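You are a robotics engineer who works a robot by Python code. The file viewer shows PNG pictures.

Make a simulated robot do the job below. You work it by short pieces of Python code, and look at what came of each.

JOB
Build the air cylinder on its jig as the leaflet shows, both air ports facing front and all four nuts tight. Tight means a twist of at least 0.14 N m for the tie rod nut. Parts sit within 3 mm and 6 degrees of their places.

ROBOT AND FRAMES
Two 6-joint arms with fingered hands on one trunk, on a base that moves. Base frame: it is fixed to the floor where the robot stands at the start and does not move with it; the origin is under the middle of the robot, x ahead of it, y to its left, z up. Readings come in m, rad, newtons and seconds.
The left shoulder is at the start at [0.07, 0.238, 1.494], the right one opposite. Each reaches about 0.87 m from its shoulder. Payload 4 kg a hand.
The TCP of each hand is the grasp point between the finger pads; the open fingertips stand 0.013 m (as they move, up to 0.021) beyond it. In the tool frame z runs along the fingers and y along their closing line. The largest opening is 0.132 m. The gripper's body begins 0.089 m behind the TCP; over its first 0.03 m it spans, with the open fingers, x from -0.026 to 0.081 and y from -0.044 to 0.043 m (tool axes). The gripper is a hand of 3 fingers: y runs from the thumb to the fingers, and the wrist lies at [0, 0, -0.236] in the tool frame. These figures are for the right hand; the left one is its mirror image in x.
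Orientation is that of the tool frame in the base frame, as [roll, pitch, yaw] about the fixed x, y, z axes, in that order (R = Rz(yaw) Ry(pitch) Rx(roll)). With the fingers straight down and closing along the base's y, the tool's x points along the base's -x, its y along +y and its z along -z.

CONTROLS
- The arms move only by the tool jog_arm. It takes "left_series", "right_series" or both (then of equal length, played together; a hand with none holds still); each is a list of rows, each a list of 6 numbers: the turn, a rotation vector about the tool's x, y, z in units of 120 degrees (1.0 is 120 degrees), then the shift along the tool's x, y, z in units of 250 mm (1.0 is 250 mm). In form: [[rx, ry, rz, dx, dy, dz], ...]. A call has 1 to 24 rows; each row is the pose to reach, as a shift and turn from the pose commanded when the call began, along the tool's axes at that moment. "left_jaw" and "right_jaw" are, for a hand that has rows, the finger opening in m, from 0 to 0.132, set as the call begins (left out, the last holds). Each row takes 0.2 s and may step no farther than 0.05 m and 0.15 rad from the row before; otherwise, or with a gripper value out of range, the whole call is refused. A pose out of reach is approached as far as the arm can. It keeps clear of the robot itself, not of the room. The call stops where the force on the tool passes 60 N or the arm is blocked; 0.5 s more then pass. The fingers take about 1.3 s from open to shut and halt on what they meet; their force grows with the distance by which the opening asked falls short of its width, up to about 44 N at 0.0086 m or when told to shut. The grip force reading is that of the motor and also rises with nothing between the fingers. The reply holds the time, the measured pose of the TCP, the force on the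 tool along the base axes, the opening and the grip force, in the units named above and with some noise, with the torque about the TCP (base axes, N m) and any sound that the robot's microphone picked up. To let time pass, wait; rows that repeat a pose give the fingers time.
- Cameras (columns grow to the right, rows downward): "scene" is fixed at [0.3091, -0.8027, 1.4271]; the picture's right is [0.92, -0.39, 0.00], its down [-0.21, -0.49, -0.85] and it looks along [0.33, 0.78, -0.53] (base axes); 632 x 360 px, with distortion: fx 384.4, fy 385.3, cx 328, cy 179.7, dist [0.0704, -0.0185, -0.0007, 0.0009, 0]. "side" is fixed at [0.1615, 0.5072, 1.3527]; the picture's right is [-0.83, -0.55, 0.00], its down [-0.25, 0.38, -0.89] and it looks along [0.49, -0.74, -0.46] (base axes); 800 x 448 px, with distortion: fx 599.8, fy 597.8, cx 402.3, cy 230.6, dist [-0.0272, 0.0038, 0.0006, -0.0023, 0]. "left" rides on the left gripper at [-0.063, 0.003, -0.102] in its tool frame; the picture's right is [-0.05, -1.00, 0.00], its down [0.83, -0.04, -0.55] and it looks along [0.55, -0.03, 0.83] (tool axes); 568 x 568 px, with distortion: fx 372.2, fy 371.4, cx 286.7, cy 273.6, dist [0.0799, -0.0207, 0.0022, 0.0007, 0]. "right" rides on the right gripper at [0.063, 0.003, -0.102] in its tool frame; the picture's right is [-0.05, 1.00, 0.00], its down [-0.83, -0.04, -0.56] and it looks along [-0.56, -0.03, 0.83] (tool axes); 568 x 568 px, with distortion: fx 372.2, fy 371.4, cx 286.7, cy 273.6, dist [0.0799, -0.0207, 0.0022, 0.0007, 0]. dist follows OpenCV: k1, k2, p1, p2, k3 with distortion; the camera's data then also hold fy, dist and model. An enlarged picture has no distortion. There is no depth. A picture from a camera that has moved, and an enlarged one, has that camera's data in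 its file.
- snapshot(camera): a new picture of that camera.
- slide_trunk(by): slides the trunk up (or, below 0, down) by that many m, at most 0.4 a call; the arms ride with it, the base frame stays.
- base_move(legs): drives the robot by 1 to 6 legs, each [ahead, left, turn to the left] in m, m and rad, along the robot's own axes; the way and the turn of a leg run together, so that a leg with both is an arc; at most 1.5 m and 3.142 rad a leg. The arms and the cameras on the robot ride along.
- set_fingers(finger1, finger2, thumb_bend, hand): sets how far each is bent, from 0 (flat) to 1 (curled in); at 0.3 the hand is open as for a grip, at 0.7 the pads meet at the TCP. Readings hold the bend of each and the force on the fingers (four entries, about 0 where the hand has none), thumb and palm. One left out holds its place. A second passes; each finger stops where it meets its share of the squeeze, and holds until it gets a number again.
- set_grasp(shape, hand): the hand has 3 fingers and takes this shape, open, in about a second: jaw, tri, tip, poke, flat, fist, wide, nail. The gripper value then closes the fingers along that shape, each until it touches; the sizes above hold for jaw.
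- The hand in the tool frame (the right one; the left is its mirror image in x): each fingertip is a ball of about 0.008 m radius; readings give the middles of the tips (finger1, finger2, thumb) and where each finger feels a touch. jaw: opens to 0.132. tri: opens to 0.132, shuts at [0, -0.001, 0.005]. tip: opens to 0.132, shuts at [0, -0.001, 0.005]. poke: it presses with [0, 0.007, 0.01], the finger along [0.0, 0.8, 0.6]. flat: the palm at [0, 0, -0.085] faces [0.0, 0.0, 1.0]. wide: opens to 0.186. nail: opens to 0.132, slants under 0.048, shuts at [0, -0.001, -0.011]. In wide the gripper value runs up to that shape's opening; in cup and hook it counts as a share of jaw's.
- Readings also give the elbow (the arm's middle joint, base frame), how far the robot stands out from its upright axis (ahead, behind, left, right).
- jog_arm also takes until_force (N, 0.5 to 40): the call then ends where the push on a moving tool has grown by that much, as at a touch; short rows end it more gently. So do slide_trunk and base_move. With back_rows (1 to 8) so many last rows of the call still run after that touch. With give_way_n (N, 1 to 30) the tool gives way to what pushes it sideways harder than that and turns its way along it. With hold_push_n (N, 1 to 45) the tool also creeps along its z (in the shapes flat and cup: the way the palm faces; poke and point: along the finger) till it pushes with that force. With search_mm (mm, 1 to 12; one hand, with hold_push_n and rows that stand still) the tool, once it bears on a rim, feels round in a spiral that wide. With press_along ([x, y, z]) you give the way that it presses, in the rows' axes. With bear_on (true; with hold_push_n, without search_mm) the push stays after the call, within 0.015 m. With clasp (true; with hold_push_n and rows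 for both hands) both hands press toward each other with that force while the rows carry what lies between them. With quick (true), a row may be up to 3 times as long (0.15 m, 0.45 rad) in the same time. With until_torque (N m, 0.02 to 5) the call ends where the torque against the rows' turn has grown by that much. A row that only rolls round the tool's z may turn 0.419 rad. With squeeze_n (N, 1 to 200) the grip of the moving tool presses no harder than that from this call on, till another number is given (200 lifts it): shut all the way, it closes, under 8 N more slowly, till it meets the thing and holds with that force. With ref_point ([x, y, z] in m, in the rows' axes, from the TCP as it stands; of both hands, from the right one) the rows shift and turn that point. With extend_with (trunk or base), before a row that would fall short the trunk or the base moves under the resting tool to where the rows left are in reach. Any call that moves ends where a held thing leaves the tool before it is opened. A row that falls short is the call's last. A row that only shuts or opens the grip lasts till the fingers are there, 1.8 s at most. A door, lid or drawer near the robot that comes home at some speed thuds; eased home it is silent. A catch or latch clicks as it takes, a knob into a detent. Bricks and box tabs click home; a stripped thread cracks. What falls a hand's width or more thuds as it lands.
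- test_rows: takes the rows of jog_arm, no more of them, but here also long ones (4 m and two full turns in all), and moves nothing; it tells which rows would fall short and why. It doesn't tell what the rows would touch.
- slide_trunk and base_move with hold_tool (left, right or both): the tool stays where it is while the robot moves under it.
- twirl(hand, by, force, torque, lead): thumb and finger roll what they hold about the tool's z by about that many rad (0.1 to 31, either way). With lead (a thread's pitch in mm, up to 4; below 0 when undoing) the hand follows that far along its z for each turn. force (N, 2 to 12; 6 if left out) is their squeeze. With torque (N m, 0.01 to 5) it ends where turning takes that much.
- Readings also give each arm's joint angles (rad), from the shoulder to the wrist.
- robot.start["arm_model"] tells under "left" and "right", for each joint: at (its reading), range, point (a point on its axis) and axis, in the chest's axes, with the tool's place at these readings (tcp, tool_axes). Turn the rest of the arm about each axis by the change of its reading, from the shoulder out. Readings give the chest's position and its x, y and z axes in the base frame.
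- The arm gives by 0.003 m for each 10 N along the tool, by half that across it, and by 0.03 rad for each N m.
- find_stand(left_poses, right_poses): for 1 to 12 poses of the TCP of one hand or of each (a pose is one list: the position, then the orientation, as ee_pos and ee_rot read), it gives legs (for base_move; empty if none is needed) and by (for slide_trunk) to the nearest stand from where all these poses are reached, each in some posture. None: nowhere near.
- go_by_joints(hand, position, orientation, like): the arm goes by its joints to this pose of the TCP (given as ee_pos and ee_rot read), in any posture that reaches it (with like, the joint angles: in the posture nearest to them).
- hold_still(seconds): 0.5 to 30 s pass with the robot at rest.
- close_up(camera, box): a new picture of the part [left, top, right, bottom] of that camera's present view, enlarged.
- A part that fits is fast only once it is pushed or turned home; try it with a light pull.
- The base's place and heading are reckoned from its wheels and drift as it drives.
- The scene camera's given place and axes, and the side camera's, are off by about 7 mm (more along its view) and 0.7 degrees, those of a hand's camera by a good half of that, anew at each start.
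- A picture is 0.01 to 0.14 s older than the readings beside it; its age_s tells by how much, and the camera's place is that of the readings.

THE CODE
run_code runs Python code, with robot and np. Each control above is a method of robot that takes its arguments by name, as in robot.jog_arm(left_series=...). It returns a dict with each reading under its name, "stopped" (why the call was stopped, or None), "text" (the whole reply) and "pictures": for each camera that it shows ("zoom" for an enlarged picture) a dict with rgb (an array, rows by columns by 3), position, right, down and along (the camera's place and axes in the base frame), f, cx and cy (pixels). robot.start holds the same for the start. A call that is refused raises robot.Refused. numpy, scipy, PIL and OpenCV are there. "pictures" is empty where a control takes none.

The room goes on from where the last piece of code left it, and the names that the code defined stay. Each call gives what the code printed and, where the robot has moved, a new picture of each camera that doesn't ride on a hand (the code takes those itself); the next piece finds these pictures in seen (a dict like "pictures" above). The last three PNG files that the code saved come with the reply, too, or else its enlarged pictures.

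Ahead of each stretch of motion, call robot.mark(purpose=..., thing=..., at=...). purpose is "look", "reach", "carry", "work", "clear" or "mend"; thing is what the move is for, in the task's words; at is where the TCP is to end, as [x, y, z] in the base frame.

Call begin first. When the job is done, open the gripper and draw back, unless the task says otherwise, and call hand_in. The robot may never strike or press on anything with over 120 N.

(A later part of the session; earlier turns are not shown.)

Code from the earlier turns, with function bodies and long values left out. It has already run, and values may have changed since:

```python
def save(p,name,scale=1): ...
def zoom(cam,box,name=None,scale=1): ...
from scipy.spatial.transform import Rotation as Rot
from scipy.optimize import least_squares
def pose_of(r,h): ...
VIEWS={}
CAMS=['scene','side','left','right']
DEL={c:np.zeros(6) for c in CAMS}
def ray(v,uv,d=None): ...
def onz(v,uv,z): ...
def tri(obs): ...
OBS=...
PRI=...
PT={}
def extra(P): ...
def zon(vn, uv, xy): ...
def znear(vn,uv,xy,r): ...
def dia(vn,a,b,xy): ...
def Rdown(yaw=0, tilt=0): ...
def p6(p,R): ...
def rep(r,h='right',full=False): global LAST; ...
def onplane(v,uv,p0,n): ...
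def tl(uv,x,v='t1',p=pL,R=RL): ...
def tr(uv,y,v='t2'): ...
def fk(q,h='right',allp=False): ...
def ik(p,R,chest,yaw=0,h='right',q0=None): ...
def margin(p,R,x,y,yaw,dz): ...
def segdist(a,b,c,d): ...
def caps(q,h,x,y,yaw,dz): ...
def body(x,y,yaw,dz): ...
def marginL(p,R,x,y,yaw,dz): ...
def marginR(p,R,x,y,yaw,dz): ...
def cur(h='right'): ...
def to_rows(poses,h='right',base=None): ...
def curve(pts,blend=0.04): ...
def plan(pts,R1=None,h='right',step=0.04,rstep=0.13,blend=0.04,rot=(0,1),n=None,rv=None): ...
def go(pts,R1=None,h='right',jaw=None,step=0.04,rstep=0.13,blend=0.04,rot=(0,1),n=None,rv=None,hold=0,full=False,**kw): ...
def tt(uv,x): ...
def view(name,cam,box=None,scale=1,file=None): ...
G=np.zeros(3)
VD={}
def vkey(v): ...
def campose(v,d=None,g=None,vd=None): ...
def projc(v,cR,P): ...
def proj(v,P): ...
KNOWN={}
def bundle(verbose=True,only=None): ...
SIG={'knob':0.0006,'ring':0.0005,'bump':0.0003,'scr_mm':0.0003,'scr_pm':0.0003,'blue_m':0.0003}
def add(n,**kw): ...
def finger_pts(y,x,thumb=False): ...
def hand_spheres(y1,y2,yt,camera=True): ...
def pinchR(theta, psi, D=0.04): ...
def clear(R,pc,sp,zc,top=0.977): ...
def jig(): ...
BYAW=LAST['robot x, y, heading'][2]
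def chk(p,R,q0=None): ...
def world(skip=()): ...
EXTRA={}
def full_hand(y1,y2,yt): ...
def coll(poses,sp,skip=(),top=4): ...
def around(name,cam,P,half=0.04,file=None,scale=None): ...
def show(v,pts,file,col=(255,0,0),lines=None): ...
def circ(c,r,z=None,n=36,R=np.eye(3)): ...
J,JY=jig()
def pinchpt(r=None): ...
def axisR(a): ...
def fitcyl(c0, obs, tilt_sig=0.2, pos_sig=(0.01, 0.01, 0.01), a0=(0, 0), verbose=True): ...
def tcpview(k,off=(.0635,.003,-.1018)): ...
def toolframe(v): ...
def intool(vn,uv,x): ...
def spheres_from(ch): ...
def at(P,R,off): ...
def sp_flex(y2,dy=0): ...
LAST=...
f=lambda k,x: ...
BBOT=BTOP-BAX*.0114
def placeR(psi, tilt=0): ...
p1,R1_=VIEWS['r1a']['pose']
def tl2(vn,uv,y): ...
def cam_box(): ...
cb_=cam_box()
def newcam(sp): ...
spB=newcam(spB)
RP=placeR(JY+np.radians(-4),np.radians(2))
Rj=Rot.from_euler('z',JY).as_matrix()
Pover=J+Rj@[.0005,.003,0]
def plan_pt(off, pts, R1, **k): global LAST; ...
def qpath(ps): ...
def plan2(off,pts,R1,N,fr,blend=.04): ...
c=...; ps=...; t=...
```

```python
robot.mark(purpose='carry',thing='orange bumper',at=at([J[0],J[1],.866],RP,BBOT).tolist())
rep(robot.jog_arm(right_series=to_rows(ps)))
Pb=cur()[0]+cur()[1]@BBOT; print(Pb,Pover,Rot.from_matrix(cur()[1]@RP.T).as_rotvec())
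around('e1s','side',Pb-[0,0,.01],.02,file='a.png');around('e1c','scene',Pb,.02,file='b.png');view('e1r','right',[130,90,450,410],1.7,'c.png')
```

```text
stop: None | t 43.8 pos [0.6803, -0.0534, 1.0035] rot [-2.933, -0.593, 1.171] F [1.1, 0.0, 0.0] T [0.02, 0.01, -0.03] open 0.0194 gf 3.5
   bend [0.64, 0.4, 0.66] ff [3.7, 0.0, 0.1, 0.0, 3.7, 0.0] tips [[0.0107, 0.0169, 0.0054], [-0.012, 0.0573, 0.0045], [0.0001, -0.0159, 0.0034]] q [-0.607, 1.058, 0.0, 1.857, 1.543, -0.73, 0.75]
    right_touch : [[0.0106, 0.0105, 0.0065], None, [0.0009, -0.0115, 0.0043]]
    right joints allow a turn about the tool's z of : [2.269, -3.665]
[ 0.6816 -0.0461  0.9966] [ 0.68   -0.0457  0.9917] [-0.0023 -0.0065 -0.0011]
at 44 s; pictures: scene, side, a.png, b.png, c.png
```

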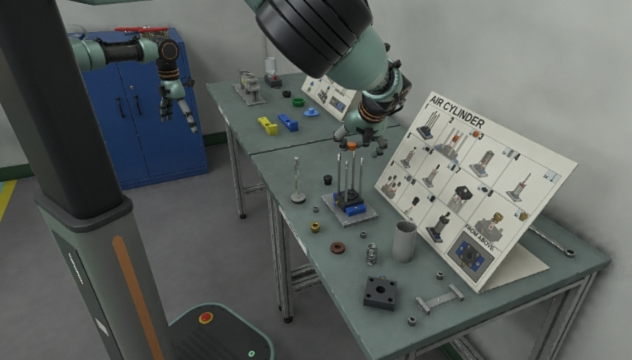

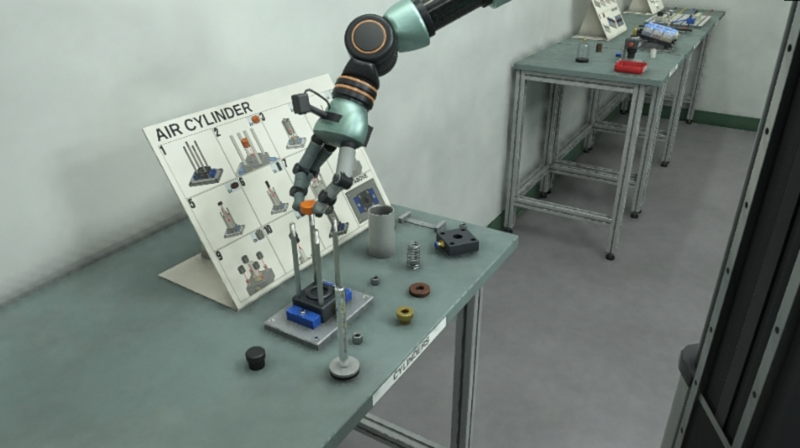

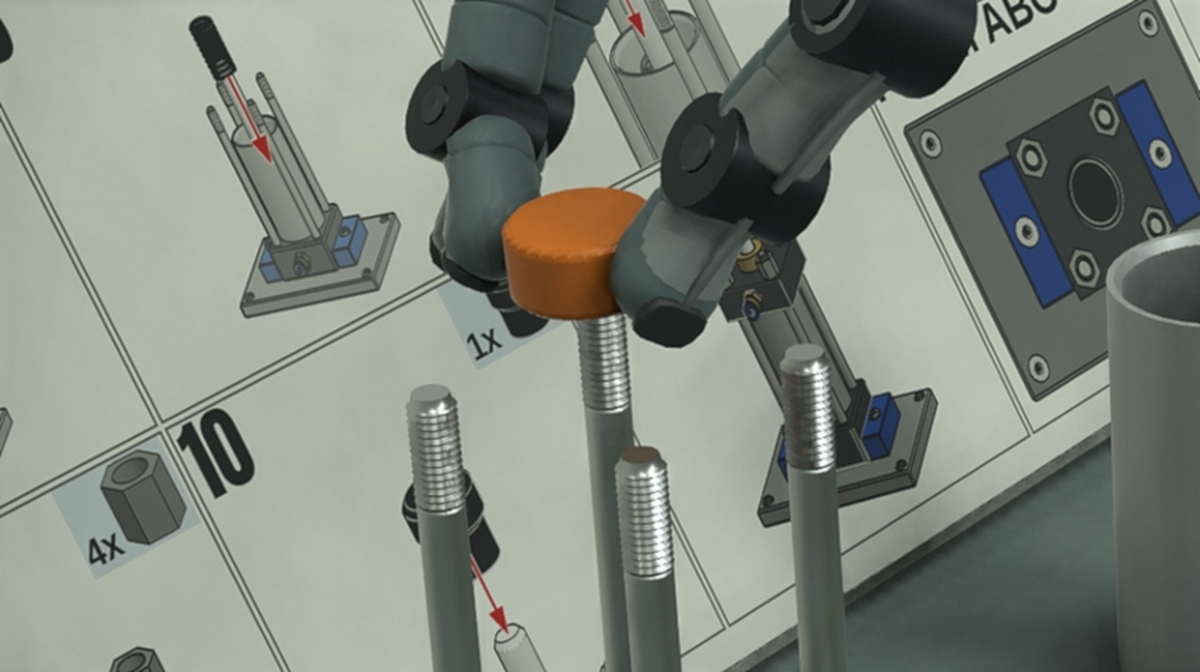

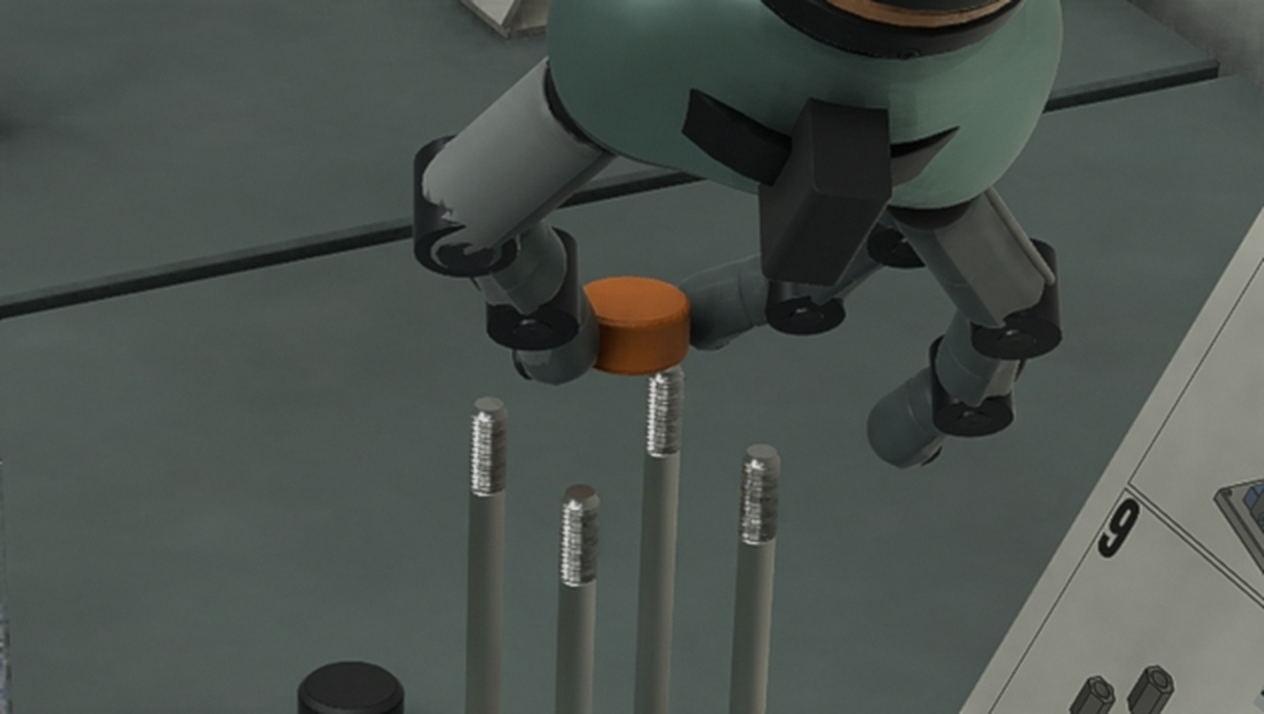

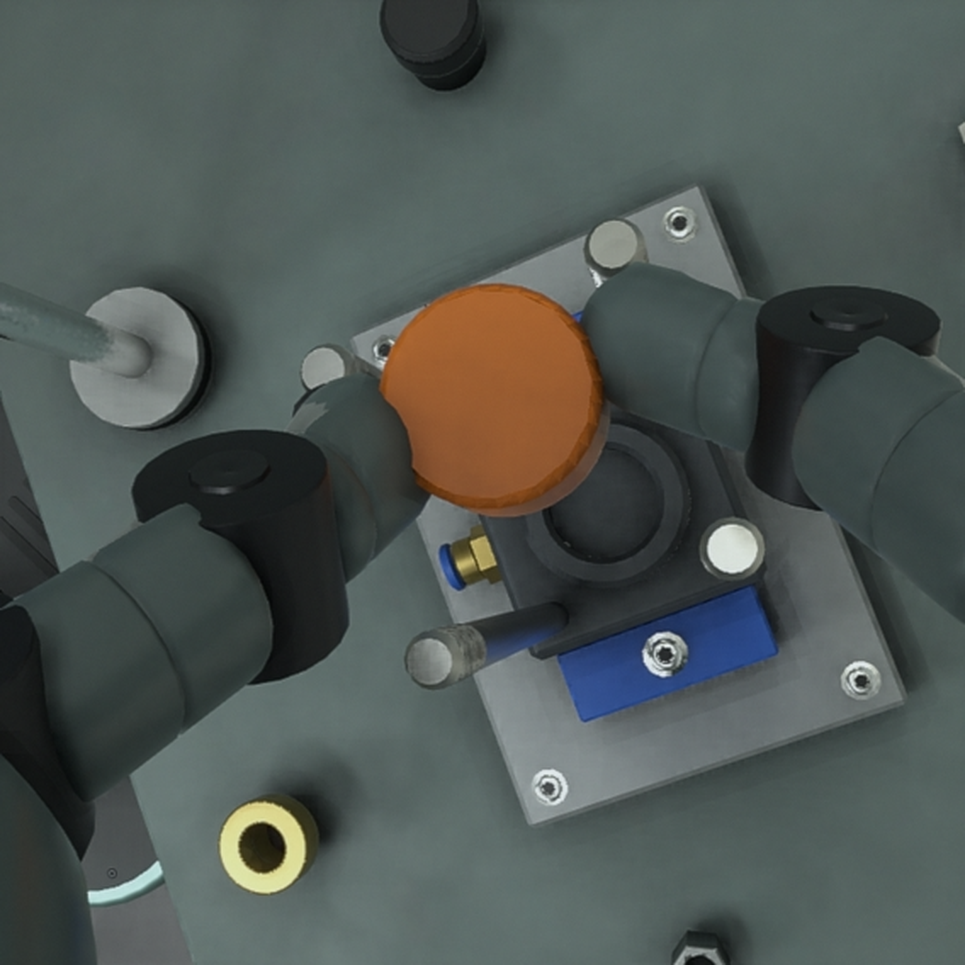

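```python
import inspect
def bundle(verbose=True,only=None):
    names=[n for n in OBS if n in KNOWN or len({(VIEWS[k]['cam'],tuple(np.round(VIEWS[k]['position'],2))) for k in OBS[n]})>1]
    used=sorted({k for n in names for k in OBS[n]}); keys=sorted({vkey(VIEWS[k]) for k in used if VIEWS[k]['cam'] in('right','left')})
    o1=27; o2=o1+6*len(keys)
    x0=np.concatenate([DEL[c] for c in CAMS]+[G]+[VD.get(k,np.zeros(6)) for k in keys]+[PT[n] if n in PT else (KNOWN[n][0] if n in KNOWN else tri(OBS[n])) for n in names])
    byv={k:([i for i,n in enumerate(names) if k in OBS[n]],np.array([OBS[n][k] for n in names if k in OBS[n]],float)) for k in used}
    def f(x,det=False):
        D={c:x[6*i:6*i+6] for i,c in enumerate(CAMS)}; g=x[24:27]; V={k:x[o1+6*i:o1+6*i+6] for i,k in enumerate(keys)}
        PP=x[o2:].reshape(-1,3); P=dict(zip(names,PP))
        r=[D[c]/np.array(PRI[c]) for c in CAMS]+[g/np.array([.02,.02,.03])]+[V[k]/np.array([.0007]*3+[.002]*3) for k in keys]; dd={}
        for k,(ii,uv) in byv.items():
            v=VIEWS[k]; cR=campose(v,D[v['cam']],g,V.get(vkey(v)))
            mm=(projc(v,cR,PP[ii])-uv)/(v['f']*v['scale'])*np.linalg.norm(PP[ii]-cR[0],axis=1)[:,None]
            w=np.array([SIG.get(names[i],0.0002) for i in ii])[:,None]; r.append((mm/w).ravel())
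            if det:
                for i,m in zip(ii,mm): dd[names[i],k]=m*1000
        for n in names:
            if n in KNOWN: r.append((P[n]-KNOWN[n][0])/KNOWN[n][1])
        r.append(np.array(extra(P)))
        return (D,g,V,P,dd) if det else np.concatenate(r)
    s=least_squares(f,x0,x_scale=0.001,loss='soft_l1',f_scale=2,max_nfev=30)
    D,g,V,P,dd=f(s.x,True); DEL.update(D); PT.update(P); G[:]=g; VD.update(V)
    if verbose:
        for c in CAMS: print(c,D[c][:3]*1000,np.degrees(D[c][3:]))
        print('G',g); print('VD',[np.round(V[k]*1000,1).tolist() for k in keys])
        for n in names:
            if only is None or n in only: print(n,P[n],' '.join('%s:%.2f'%(k,np.linalg.norm(dd[n,k])) for k in OBS[n]))
for n,u in dict(tr_pp=(613,243.5),tr_mp=(324,367),tr_mm=(432,661),tr_pm=(731,549),scr_pp=(679,222),scr_pm=(861,680),scr_mm=(549,788),blue_m=(665,654),bush=(262,846)).items(): add(n,e1r=u)
for n,u in dict(tr_pp=(430,391),tr_mp=(640,454),tr_mm=(803,351)).items(): add(n,e1s=u)
for n,u in dict(tr_mp=(489,404),tr_mm=(580,492),tr_pm=(761,452)).items(): add(n,e1c=u)
bundle(only=['tr_pp','tr_mp','tr_mm','tr_pm','scr_pm','scr_mm','bush','nutB','tube']); J,JY=jig(); TZ=PT['nutB'][2]-.012; print(J,np.degrees(JY),TZ)
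c1,Rc1=campose(VIEWS['r1a'],vd=np.zeros(6)); p1,R1_=VIEWS['r1a']['pose']; CT=R1_.T@(c1-p1); CR=R1_.T@Rc1; print(CT)
ob=[('e1r',('c',0,.011),[(395,345),(440,298),(495,288),(560,313),(595,385),(570,462),(495,497),(440,484)]),('e1r',('c',-.0103,.0121),[(609,420),(585,480),(520,516),(470,511)]),
('e1s',('s',.0121),[(503,245),(507,285)]),('e1s',('c',-.0103,.0121),[(525,309),(570,319),(605,316)]),('e1s',('c',0,.011),[(530,202),(580,188),(625,191),(540,250),(580,254)]),
('e1c',('s',.0121),[(690,310),(688,345)]),('e1c',('c',-.0103,.0121),[(605,370),(640,374),(670,367)]),('e1c',('c',0,.011),[(600,282),(635,277),(670,284),(635,321)])]
cb,Rbm=fitcyl(Pb+[0,0,.0114],ob); print('bottom rel jig',Rj.T@(cb-Rbm[:,2]*.0114-J)*1000,'vs reading',(cb-Rbm[:,2]*.0114-Pb)*1000)
save(VIEWS['sA'],'a.png',0.2)
```

```text
scene [-2.2856 -0.5643  9.5833] [ 0.0544 -0.3403 -0.3265]
side [-1.4992  4.6556  4.91  ] [0.0753 0.1198 0.2258]
left [-0.7454  1.0699 -3.3751] [0.0748 0.1195 0.1235]
right [-3.0634  4.9283 -3.2867] [ 0.0679 -0.0283 -0.0717]
G [ 0.0011 -0.0004  0.002 ]
VD [[-0.0, -0.1, -0.8, -1.0, 0.7, 0.0], [0.1, 0.0, 0.4, 0.3, -0.4, -0.1], [0.5, 0.1, 0.6, 0.5, 0.7, 0.4], [0.0, 0.0, 0.1, -0.4, -0.2, -0.1], [-0.1, 0.5, 0.6, -0.9, 0.1, 0.0]]
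scr_mm [ 0.6411 -0.1116  0.833 ] sA:0.32 sC:0.14 cA:0.27 cB:0.18 rB:0.05 e1r:0.27
scr_pm [ 0.7232 -0.1085  0.833 ] sA:0.36 cA:0.30 cB:0.22 rB:0.22 r1a:0.12 b1r1:0.13 e1r:0.25
nutB [ 0.663  -0.1666  0.8312] sA:0.02 sC:0.09 cB:0.13 rB:0.05 r1a:0.10
bush [ 0.5639 -0.1042  0.8392] sA:0.09 sC:0.10 cA:0.18 cB:0.06 rB:0.07 lA:0.01 e1r:0.02
tube [ 0.7146 -0.2586  0.9039] sB:0.06 sD:0.09 cB:0.05
tr_pp [ 0.6993 -0.0276  0.9792] sD:0.09 cA:0.10 e1r:0.02 e1s:0.13
tr_mp [ 0.6582 -0.0291  0.9793] sD:0.26 cA:0.11 e1r:0.23 e1s:0.04 e1c:0.19
tr_mm [ 0.6601 -0.0703  0.9793] sD:0.19 cA:0.16 e1r:0.26 e1s:0.19 e1c:0.13
tr_pm [ 0.701  -0.0688  0.9792] sD:0.16 cA:0.32 e1r:0.24 e1c:0.15
[ 0.6797 -0.049   0.9793] 2.314042450615414 0.8192127103744784
[ 0.0613 -0.0008 -0.1068]
centre [ 0.6818 -0.0452  1.006 ] axis [-0.0003  0.0527  0.9986] sd mm [0.0844 0.0663 0.0602] sd rad [0.0069 0.01  ]
    e1r ('c', 0, 0.011) [-0.42 -0.43 -0.   -0.09 -0.4  -0.7  -0.23  0.08]
    e1r ('c', -0.0103, 0.0121) [ 0.2  -0.24 -0.29 -0.21]
    e1s ('s', 0.0121) [-0.11  0.07]
    e1s ('c', -0.0103, 0.0121) [-0.15 -0.35 -0.38]
    e1s ('c', 0, 0.011) [ 0.1  -0.   -0.02  0.11 -0.22]
    e1c ('s', 0.0121) [ 0.09 -0.18]
    e1c ('c', -0.0103, 0.0121) [ 0.13 -0.31 -0.13]
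    e1c ('c', 0, 0.011) [-0.14 -0.49 -0.5   0.48]
bottom rel jig [ 2.2209  3.0359 15.3767] vs reading [ 0.1428  0.2838 -1.9355]
at 44 s; pictures: a.png
```

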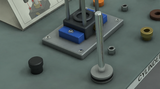

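```python
Rj=Rot.from_euler('z',JY).as_matrix(); ZRIM=TZ+.045
p0=cur()[0]; d=Rj@np.array([-.0017,0,0])
r=go([p0+d+[0,0,-.008],p0+d+[0,0,-.075]],RP,step=.012,blend=.004,until_force=2.5)
Pb=cur()[0]+cur()[1]@BBOT; print(Rj.T@(Pb-J),Rot.from_matrix(cur()[1]@RP.T).as_rotvec())
around('e2s','side',Pb+[0,0,.01],.02,file='a.png');around('e2c','scene',Pb,.02,file='b.png');view('e2r','right',[130,90,450,410],1.7,'c.png')
```

```text
stop: None | t 47.2 pos [0.6768, -0.0522, 0.927] rot [-2.917, -0.593, 1.165] F [-1.2, 0.1, -1.0] T [-0.02, 0.02, 0.0] open 0.0194 gf 3.8
   bend [0.64, 0.4, 0.66] ff [3.7, 0.1, 0.1, 0.0, 3.7, 0.0] tips [[0.0107, 0.0169, 0.0054], [-0.012, 0.0573, 0.0045], [0.0001, -0.0159, 0.0034]] q [-0.443, 0.735, 0.0, 1.611, 1.4, -0.902, 0.536]
    right_touch : [[0.0105, 0.0115, 0.006], None, [0.0011, -0.0113, 0.0035]]
    right joints allow a turn about the tool's z of : [2.443, -3.491]
[-0.0015  0.0041 -0.0592] [0.0029 0.0057 0.0018]
at 47 s; pictures: scene, side, a.png, b.png, c.png
```

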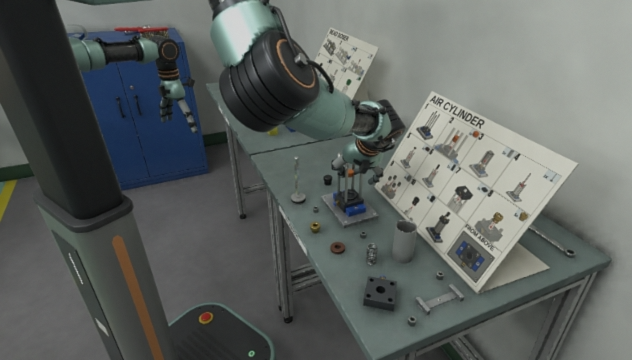

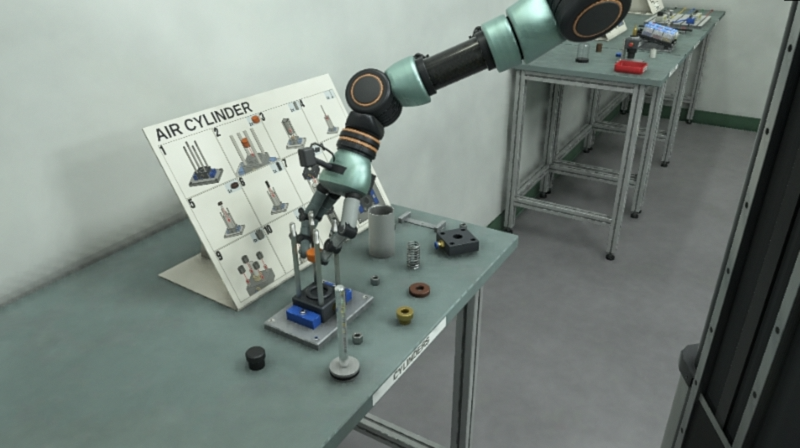

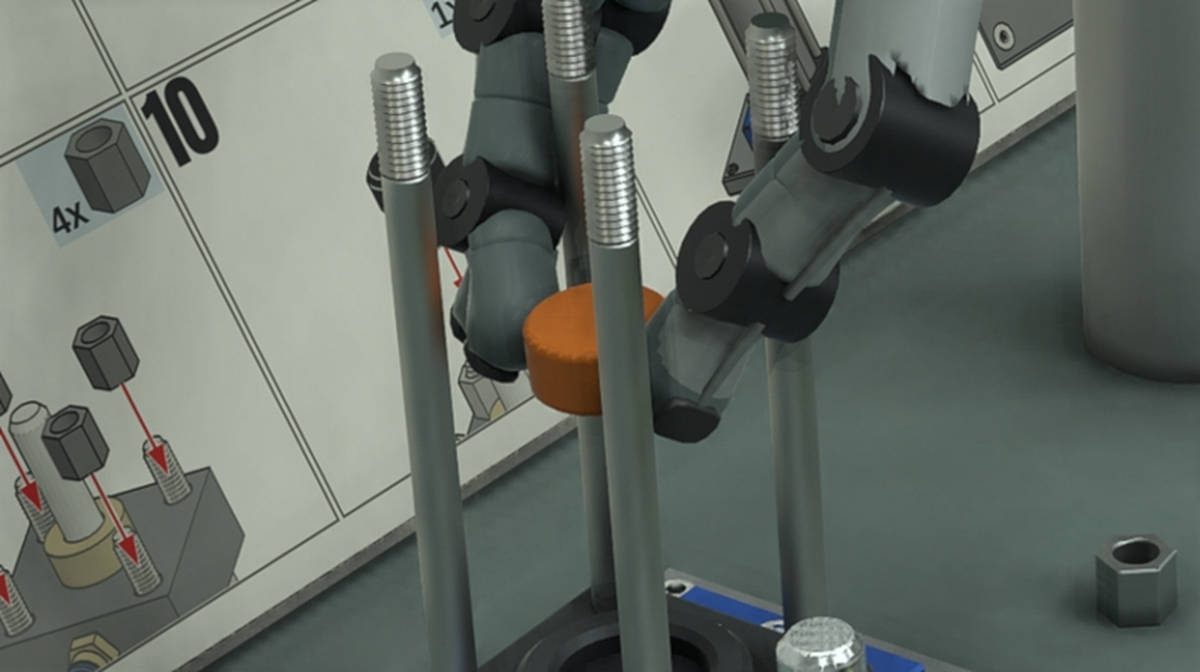

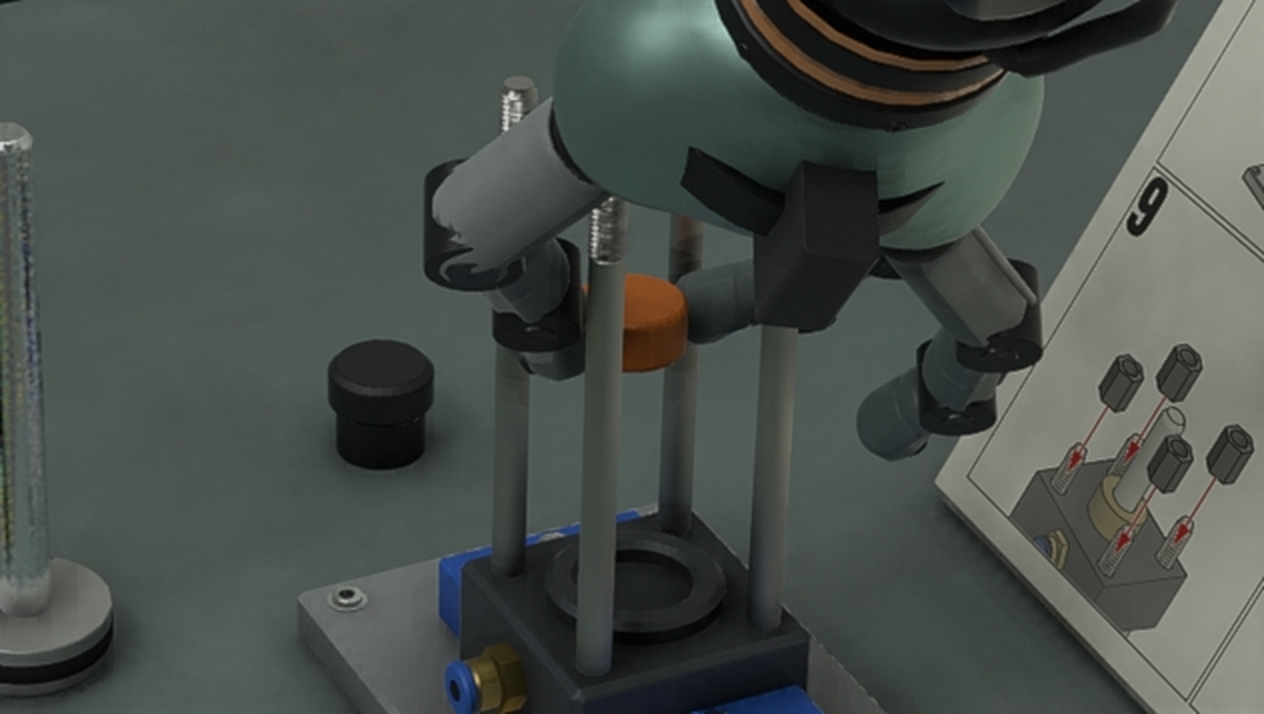

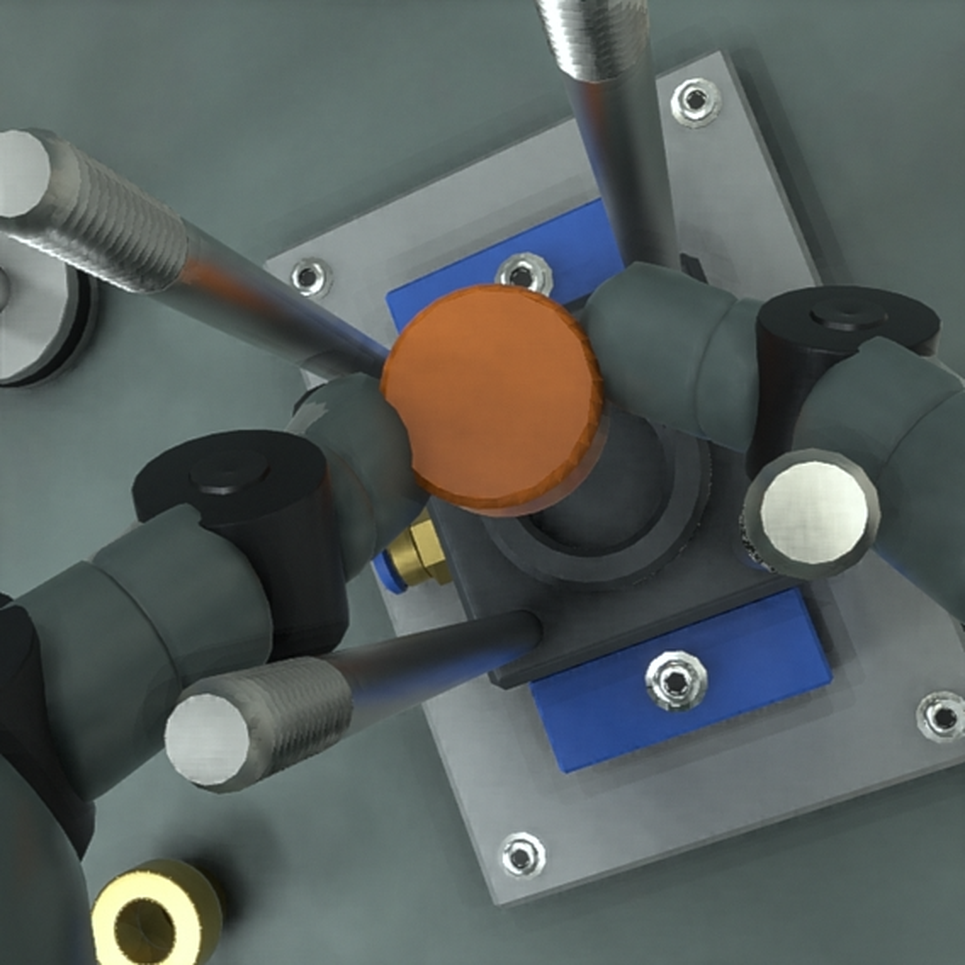

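```python
p0,R0=cur(); d=Rj@np.array([.0016,-.0030,0])
r=go([p0+d*[1,.5,0]+[0,0,-.015],p0+d+[0,0,-.050]],R0,step=.012,blend=.01,until_force=2.5)
Pb=cur()[0]+cur()[1]@BBOT; print(Rj.T@(Pb-J),Pb[2]-ZRIM,Rot.from_matrix(cur()[1]@RP.T).as_rotvec())
around('e3s','side',Pb,.02,file='a.png');around('e3c','scene',Pb,.02,file='b.png');view('e3r','right',[200,130,410,340],1.7,'c.png')
```

```text
stop: None | t 49.9 pos [0.6786, -0.0566, 0.8784] rot [-2.919, -0.595, 1.166] F [-0.8, 0.8, 0.6] T [-0.01, -0.01, 0.01] open 0.0194 gf 3.4
   bend [0.64, 0.4, 0.66] ff [3.7, 0.1, 0.1, 0.0, 3.7, 0.0] tips [[0.0107, 0.0169, 0.0054], [-0.012, 0.0573, 0.0045], [0.0001, -0.0159, 0.0034]] q [-0.34, 0.607, 0.0, 1.4, 1.374, -0.932, 0.361]
    right_touch : [[0.0106, 0.0113, 0.0059], None, [0.0011, -0.0113, 0.0042]]
    right joints allow a turn about the tool's z of : [2.618, -3.316]
[ 0.0001 -0.0003 -0.1078] 0.007309133761365105 [0.0041 0.0034 0.0017]
at 50 s; pictures: scene, side, a.png, b.png, c.png
```

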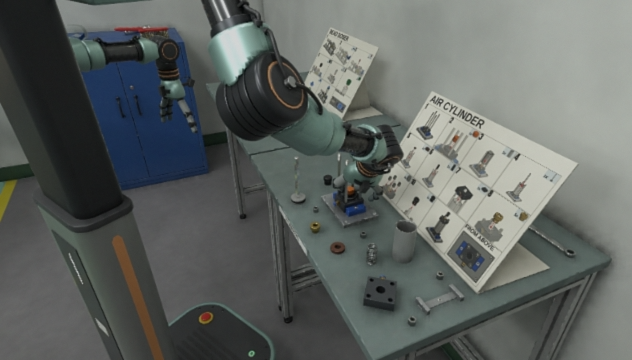

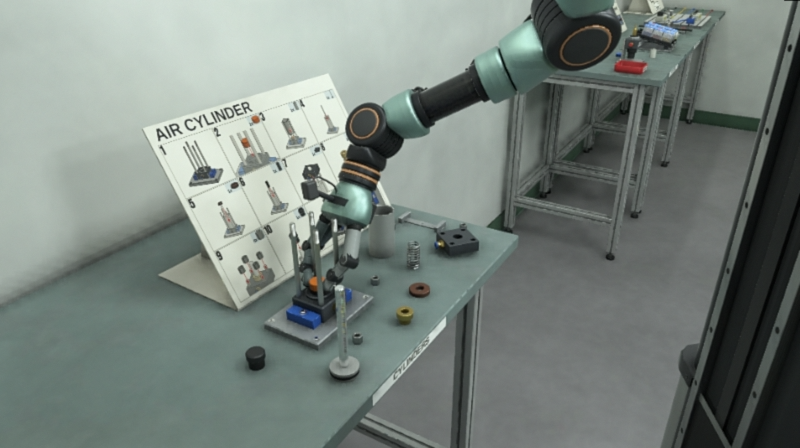

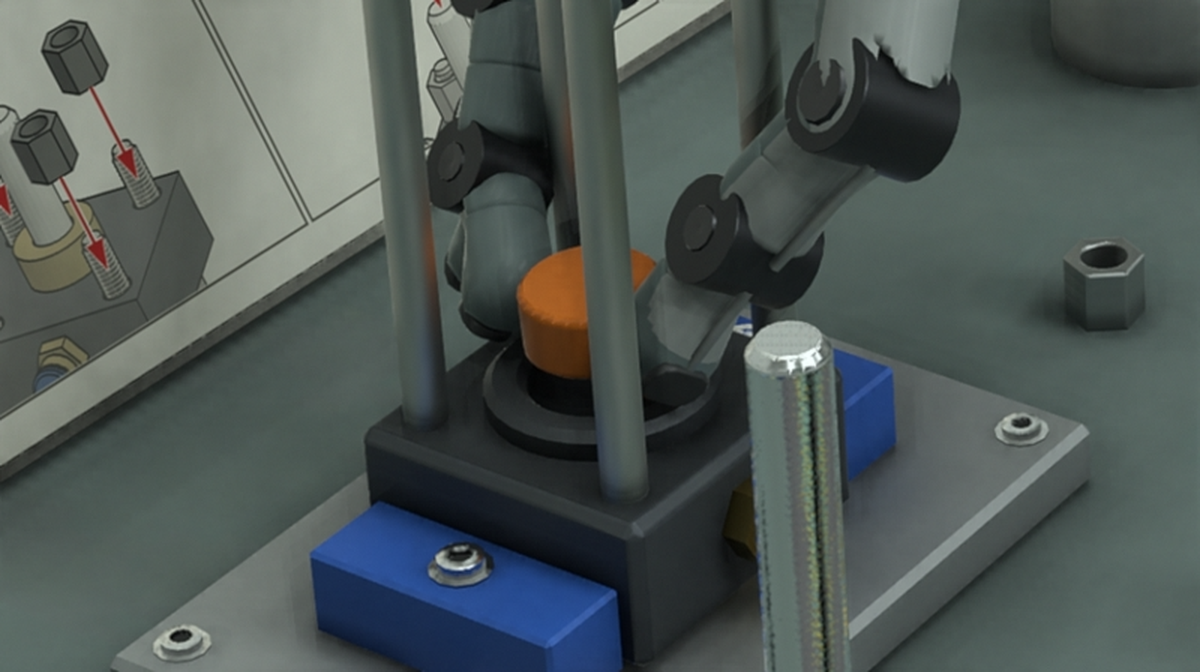

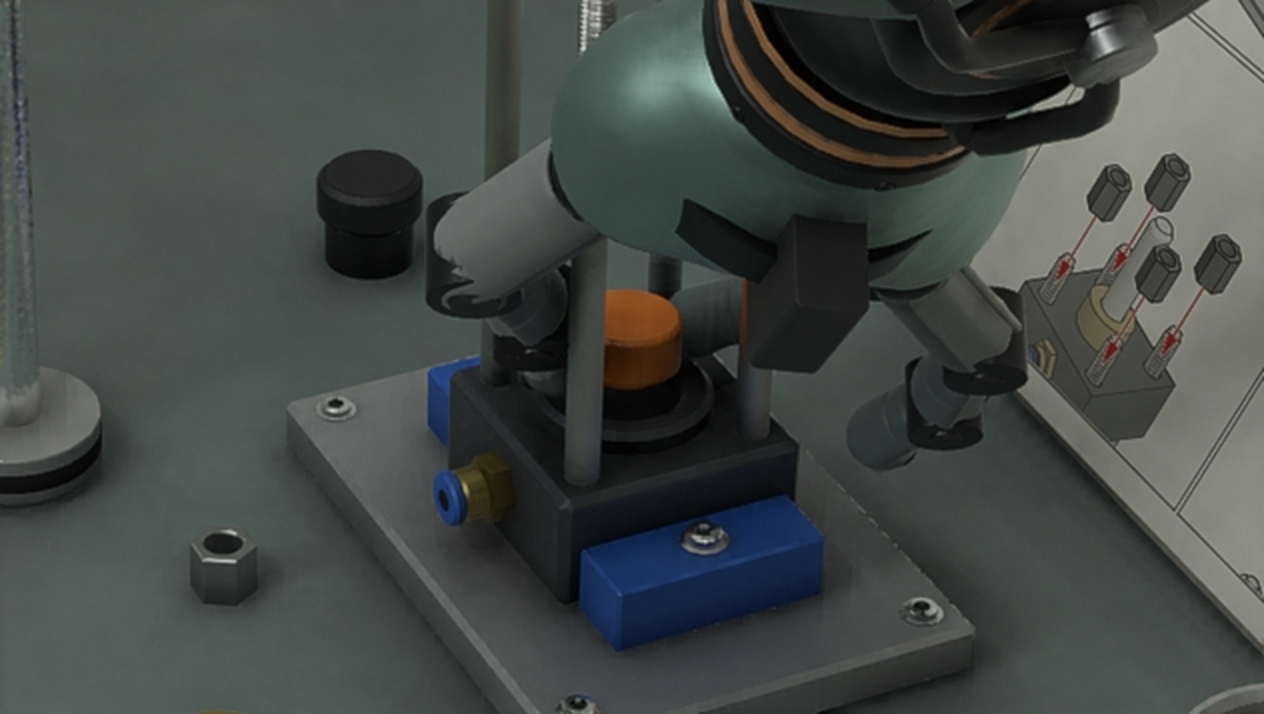

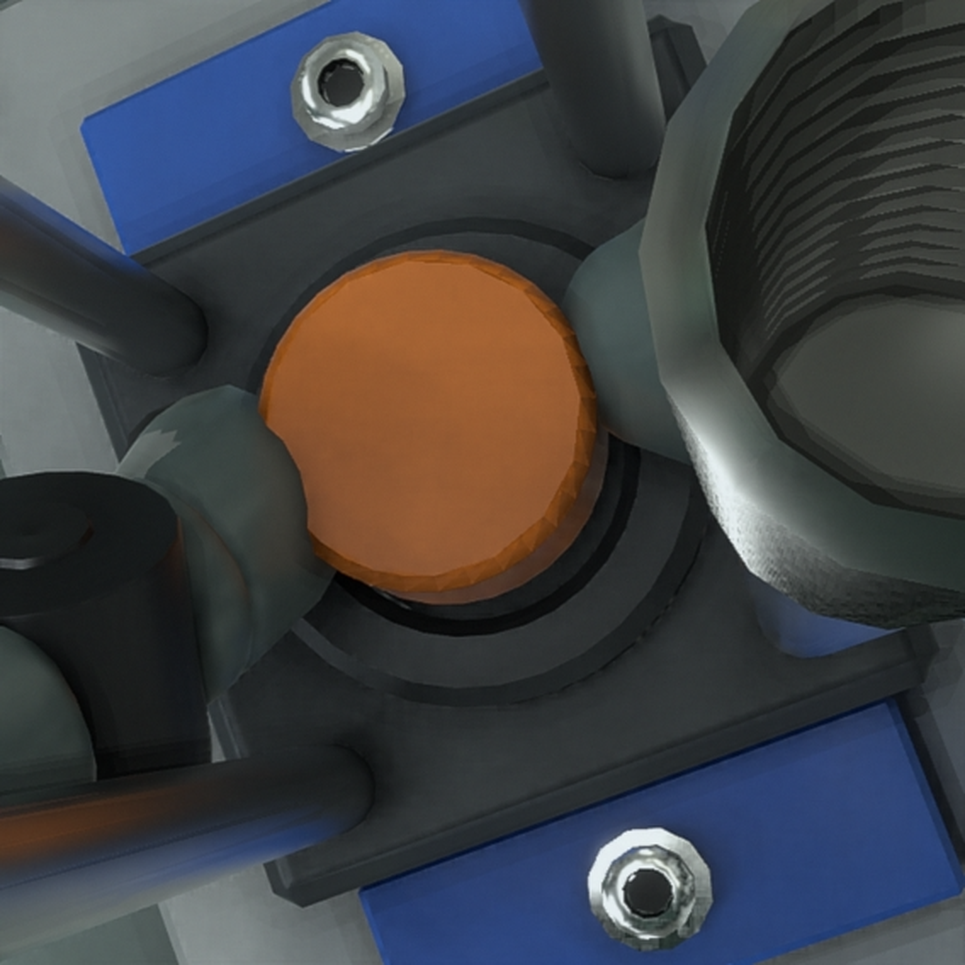

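```python
add('blue_p',e3r=(341,83),e3s=(459,551));add('blue_m',e3r=(648,892),e3c=(705,531))
bundle(only=['blue_p','blue_m']); J,JY=jig(); print(J,(PT['blue_p']+PT['blue_m'])/2)
def circfit(vn,pts,z):
    P=np.array([onz(VIEWS[vn],u,z) for u in pts]); s=least_squares(lambda x:np.linalg.norm(P[:,:2]-x[:2],axis=1)-x[2],[*P[:,:2].mean(0),.01]); return s.x,np.abs(s.fun).max()
for pts in ([(330,632),(400,674),(480,688),(560,675),(640,615),(688,510),(400,243),(480,232),(560,245)],[(400,622),(470,636),(550,615),(615,550),(638,470)],[(470,620),(545,600),(600,545),(622,470)]):
    x,e=circfit('e3r',pts,ZRIM); print((x[:2]-J[:2])*1000,x[2]*1000,e*1000)
obf=[('e3s',('s',.0121),[(517,298),(522,340)]),('e3s',('c',-.0103,.0121),[(540,369),(565,377),(588,379)]),('e3s',('c',0,.011),[(540,262),(575,248),(640,251),(550,311),(580,319)]),
('e3c',('s',.0121),[(683,325),(682,360)]),('e3c',('c',-.0103,.0121),[(608,387),(640,388),(668,380)]),('e3c',('c',0,.011),[(610,291),(640,290),(670,298),(635,339)])]
obr=[('e3r',('c',0,.011),[(290,355),(350,283),(440,262),(530,302),(580,400),(555,505),(480,565),(400,574),(340,550)]),('e3r',('c',-.001,.0121),[(280,340),(350,271),(440,250),(540,293),(597,410)]),('e3r',('c',-.0103,.0121),[(605,470),(570,550),(500,595),(440,603)])]
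for ob in (obf,obr,obf+obr):
    cb,Rbm=fitcyl(Pb+[0,0,.0114],ob,verbose=False,a0=(-.04,0),tilt_sig=.03); b=cb-Rbm[:,2]*.0114; print('bottom rel jig',Rj.T@(b-[J[0],J[1],ZRIM])*1000,Rbm[:,2])
show('e3r',[],'c.png',lines=[circ(J,.0125,ZRIM),circ(J,.018,ZRIM),circ(b,.011,R=Rbm)])
```

```text
scene [-2.4784 -0.7029  8.5808] [ 0.0308 -0.3257 -0.3351]
side [-1.2128  4.6449  4.1326] [0.0685 0.1089 0.2098]
left [-0.8345  1.2165 -4.0104] [0.0836 0.0878 0.139 ]
right [-3.3196  4.7015 -3.3944] [ 0.0745 -0.0474 -0.084 ]
G [ 0.001  -0.0004  0.0016]
VD [[0.0, -0.1, -0.8, -0.9, 0.6, 0.1], [0.1, 0.1, 0.4, 0.3, -0.4, -0.1], [0.7, 0.2, 0.5, 0.6, 0.5, 0.3], [0.0, 0.0, 0.1, -0.4, -0.3, -0.2], [-0.2, 0.5, 0.3, 0.7, 0.3, 0.2], [0.0, 0.1, 0.5, -1.3, -0.0, -0.1]]
blue_p [ 0.6778 -0.0108  0.85  ] sA:0.23 lA:0.06 e3r:0.07 e3s:0.33
blue_m [ 0.6813 -0.0872  0.8496] cA:0.15 cB:0.44 rB:0.29 r1a:0.09 e1r:0.15 e3r:0.07 e3c:0.14
[ 0.6796 -0.049   0.9791] [ 0.6795 -0.049   0.8498]
[ 0.4691 -0.1711] 18.10106663434409 0.475281455971574
[ 0.1312 -0.7869] 13.38322558195745 0.03651661161379813
[ 0.2861 -1.0223] 11.909311231637341 0.01609550485256496
bottom rel jig [0.4901 0.1963 5.2853] [-0.0196  0.0208  0.9996]
bottom rel jig [0.1375 0.2443 5.7978] [0.0197 0.0321 0.9993]
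bottom rel jig [0.3733 0.311  5.3617] [-0.0064  0.0269  0.9996]
at 50 s; pictures: c.png
```

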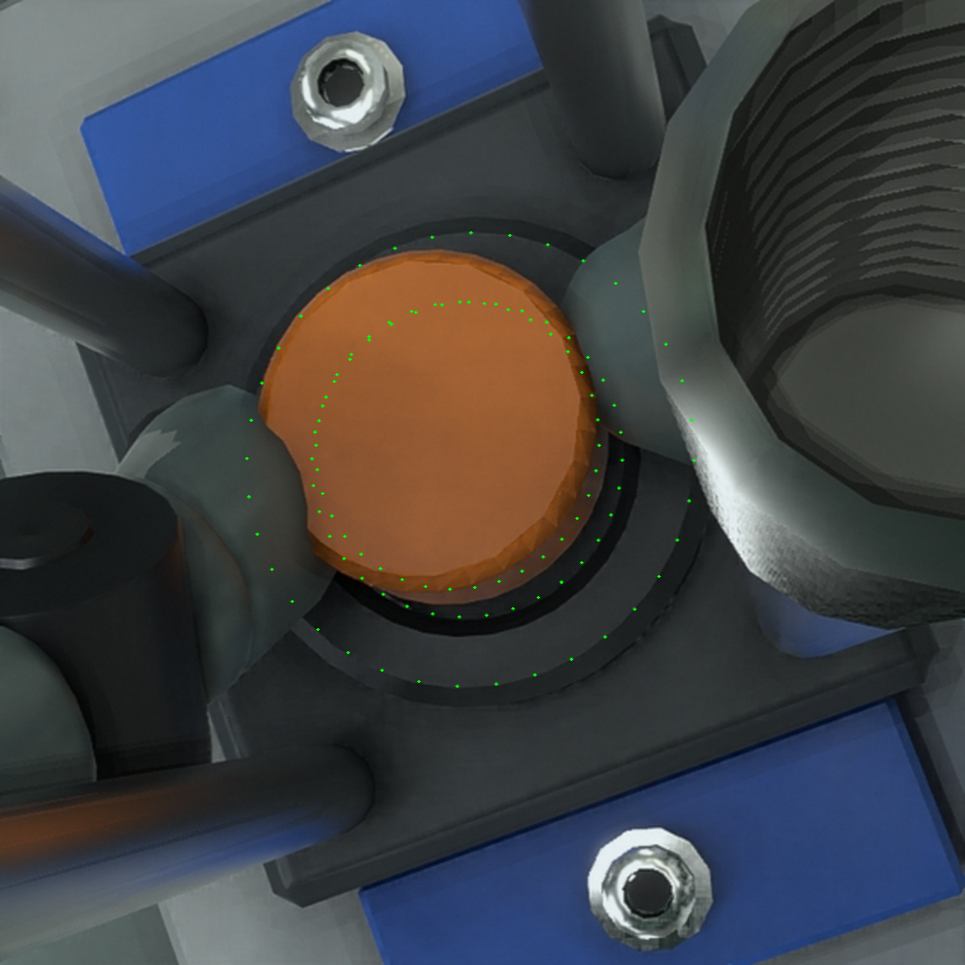

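```python
p0,R0=cur()
r=go([p0+Rj@[-.0007,-.0002,-.008]],R0,step=.002,until_force=2.0)
Pb=cur()[0]+cur()[1]@BBOT; print(Rj.T@(Pb-J),Pb[2]-ZRIM)
around('e4s','side',Pb,.02,file='a.png');around('e4c','scene',Pb,.02,file='b.png');view('e4r','right',[200,130,410,340],1.7,'c.png')
```

```text
stop: stopped in row 4 (right hand): the force on the tool changed by as much as was asked; the commanded pose now lies on the row's line, as far along as the tool got | t 51.1 pos [0.6791, -0.0566, 0.8776] rot [-2.919, -0.595, 1.166] F [-0.5, 0.6, 0.4] T [0.04, -0.03, 0.03] open 0.0202 gf 1.8
   bend [0.65, 0.4, 0.65] ff [2.4, 0.1, 0.0, 0.0, 1.9, 0.0] tips [[0.0115, 0.0154, 0.0062], [-0.012, 0.0573, 0.0045], [0.0002, -0.0177, 0.0041]] q [-0.339, 0.604, 0.0, 1.395, 1.374, -0.93, 0.356]
    right_touch : [[0.009, 0.0114, 0.0088], None, [0.0013, -0.0128, 0.0038]]
    right joints allow a turn about the tool's z of : [2.618, -3.316]
    stopped in row 4 (right hand) : the force on the tool changed by as much as was asked; the commanded pose now lies on the row's line, as far along as the tool got
[ 0.0007 -0.0003 -0.1084] 0.006509133761365193
at 51 s; pictures: scene, side, a.png, b.png, c.png
```

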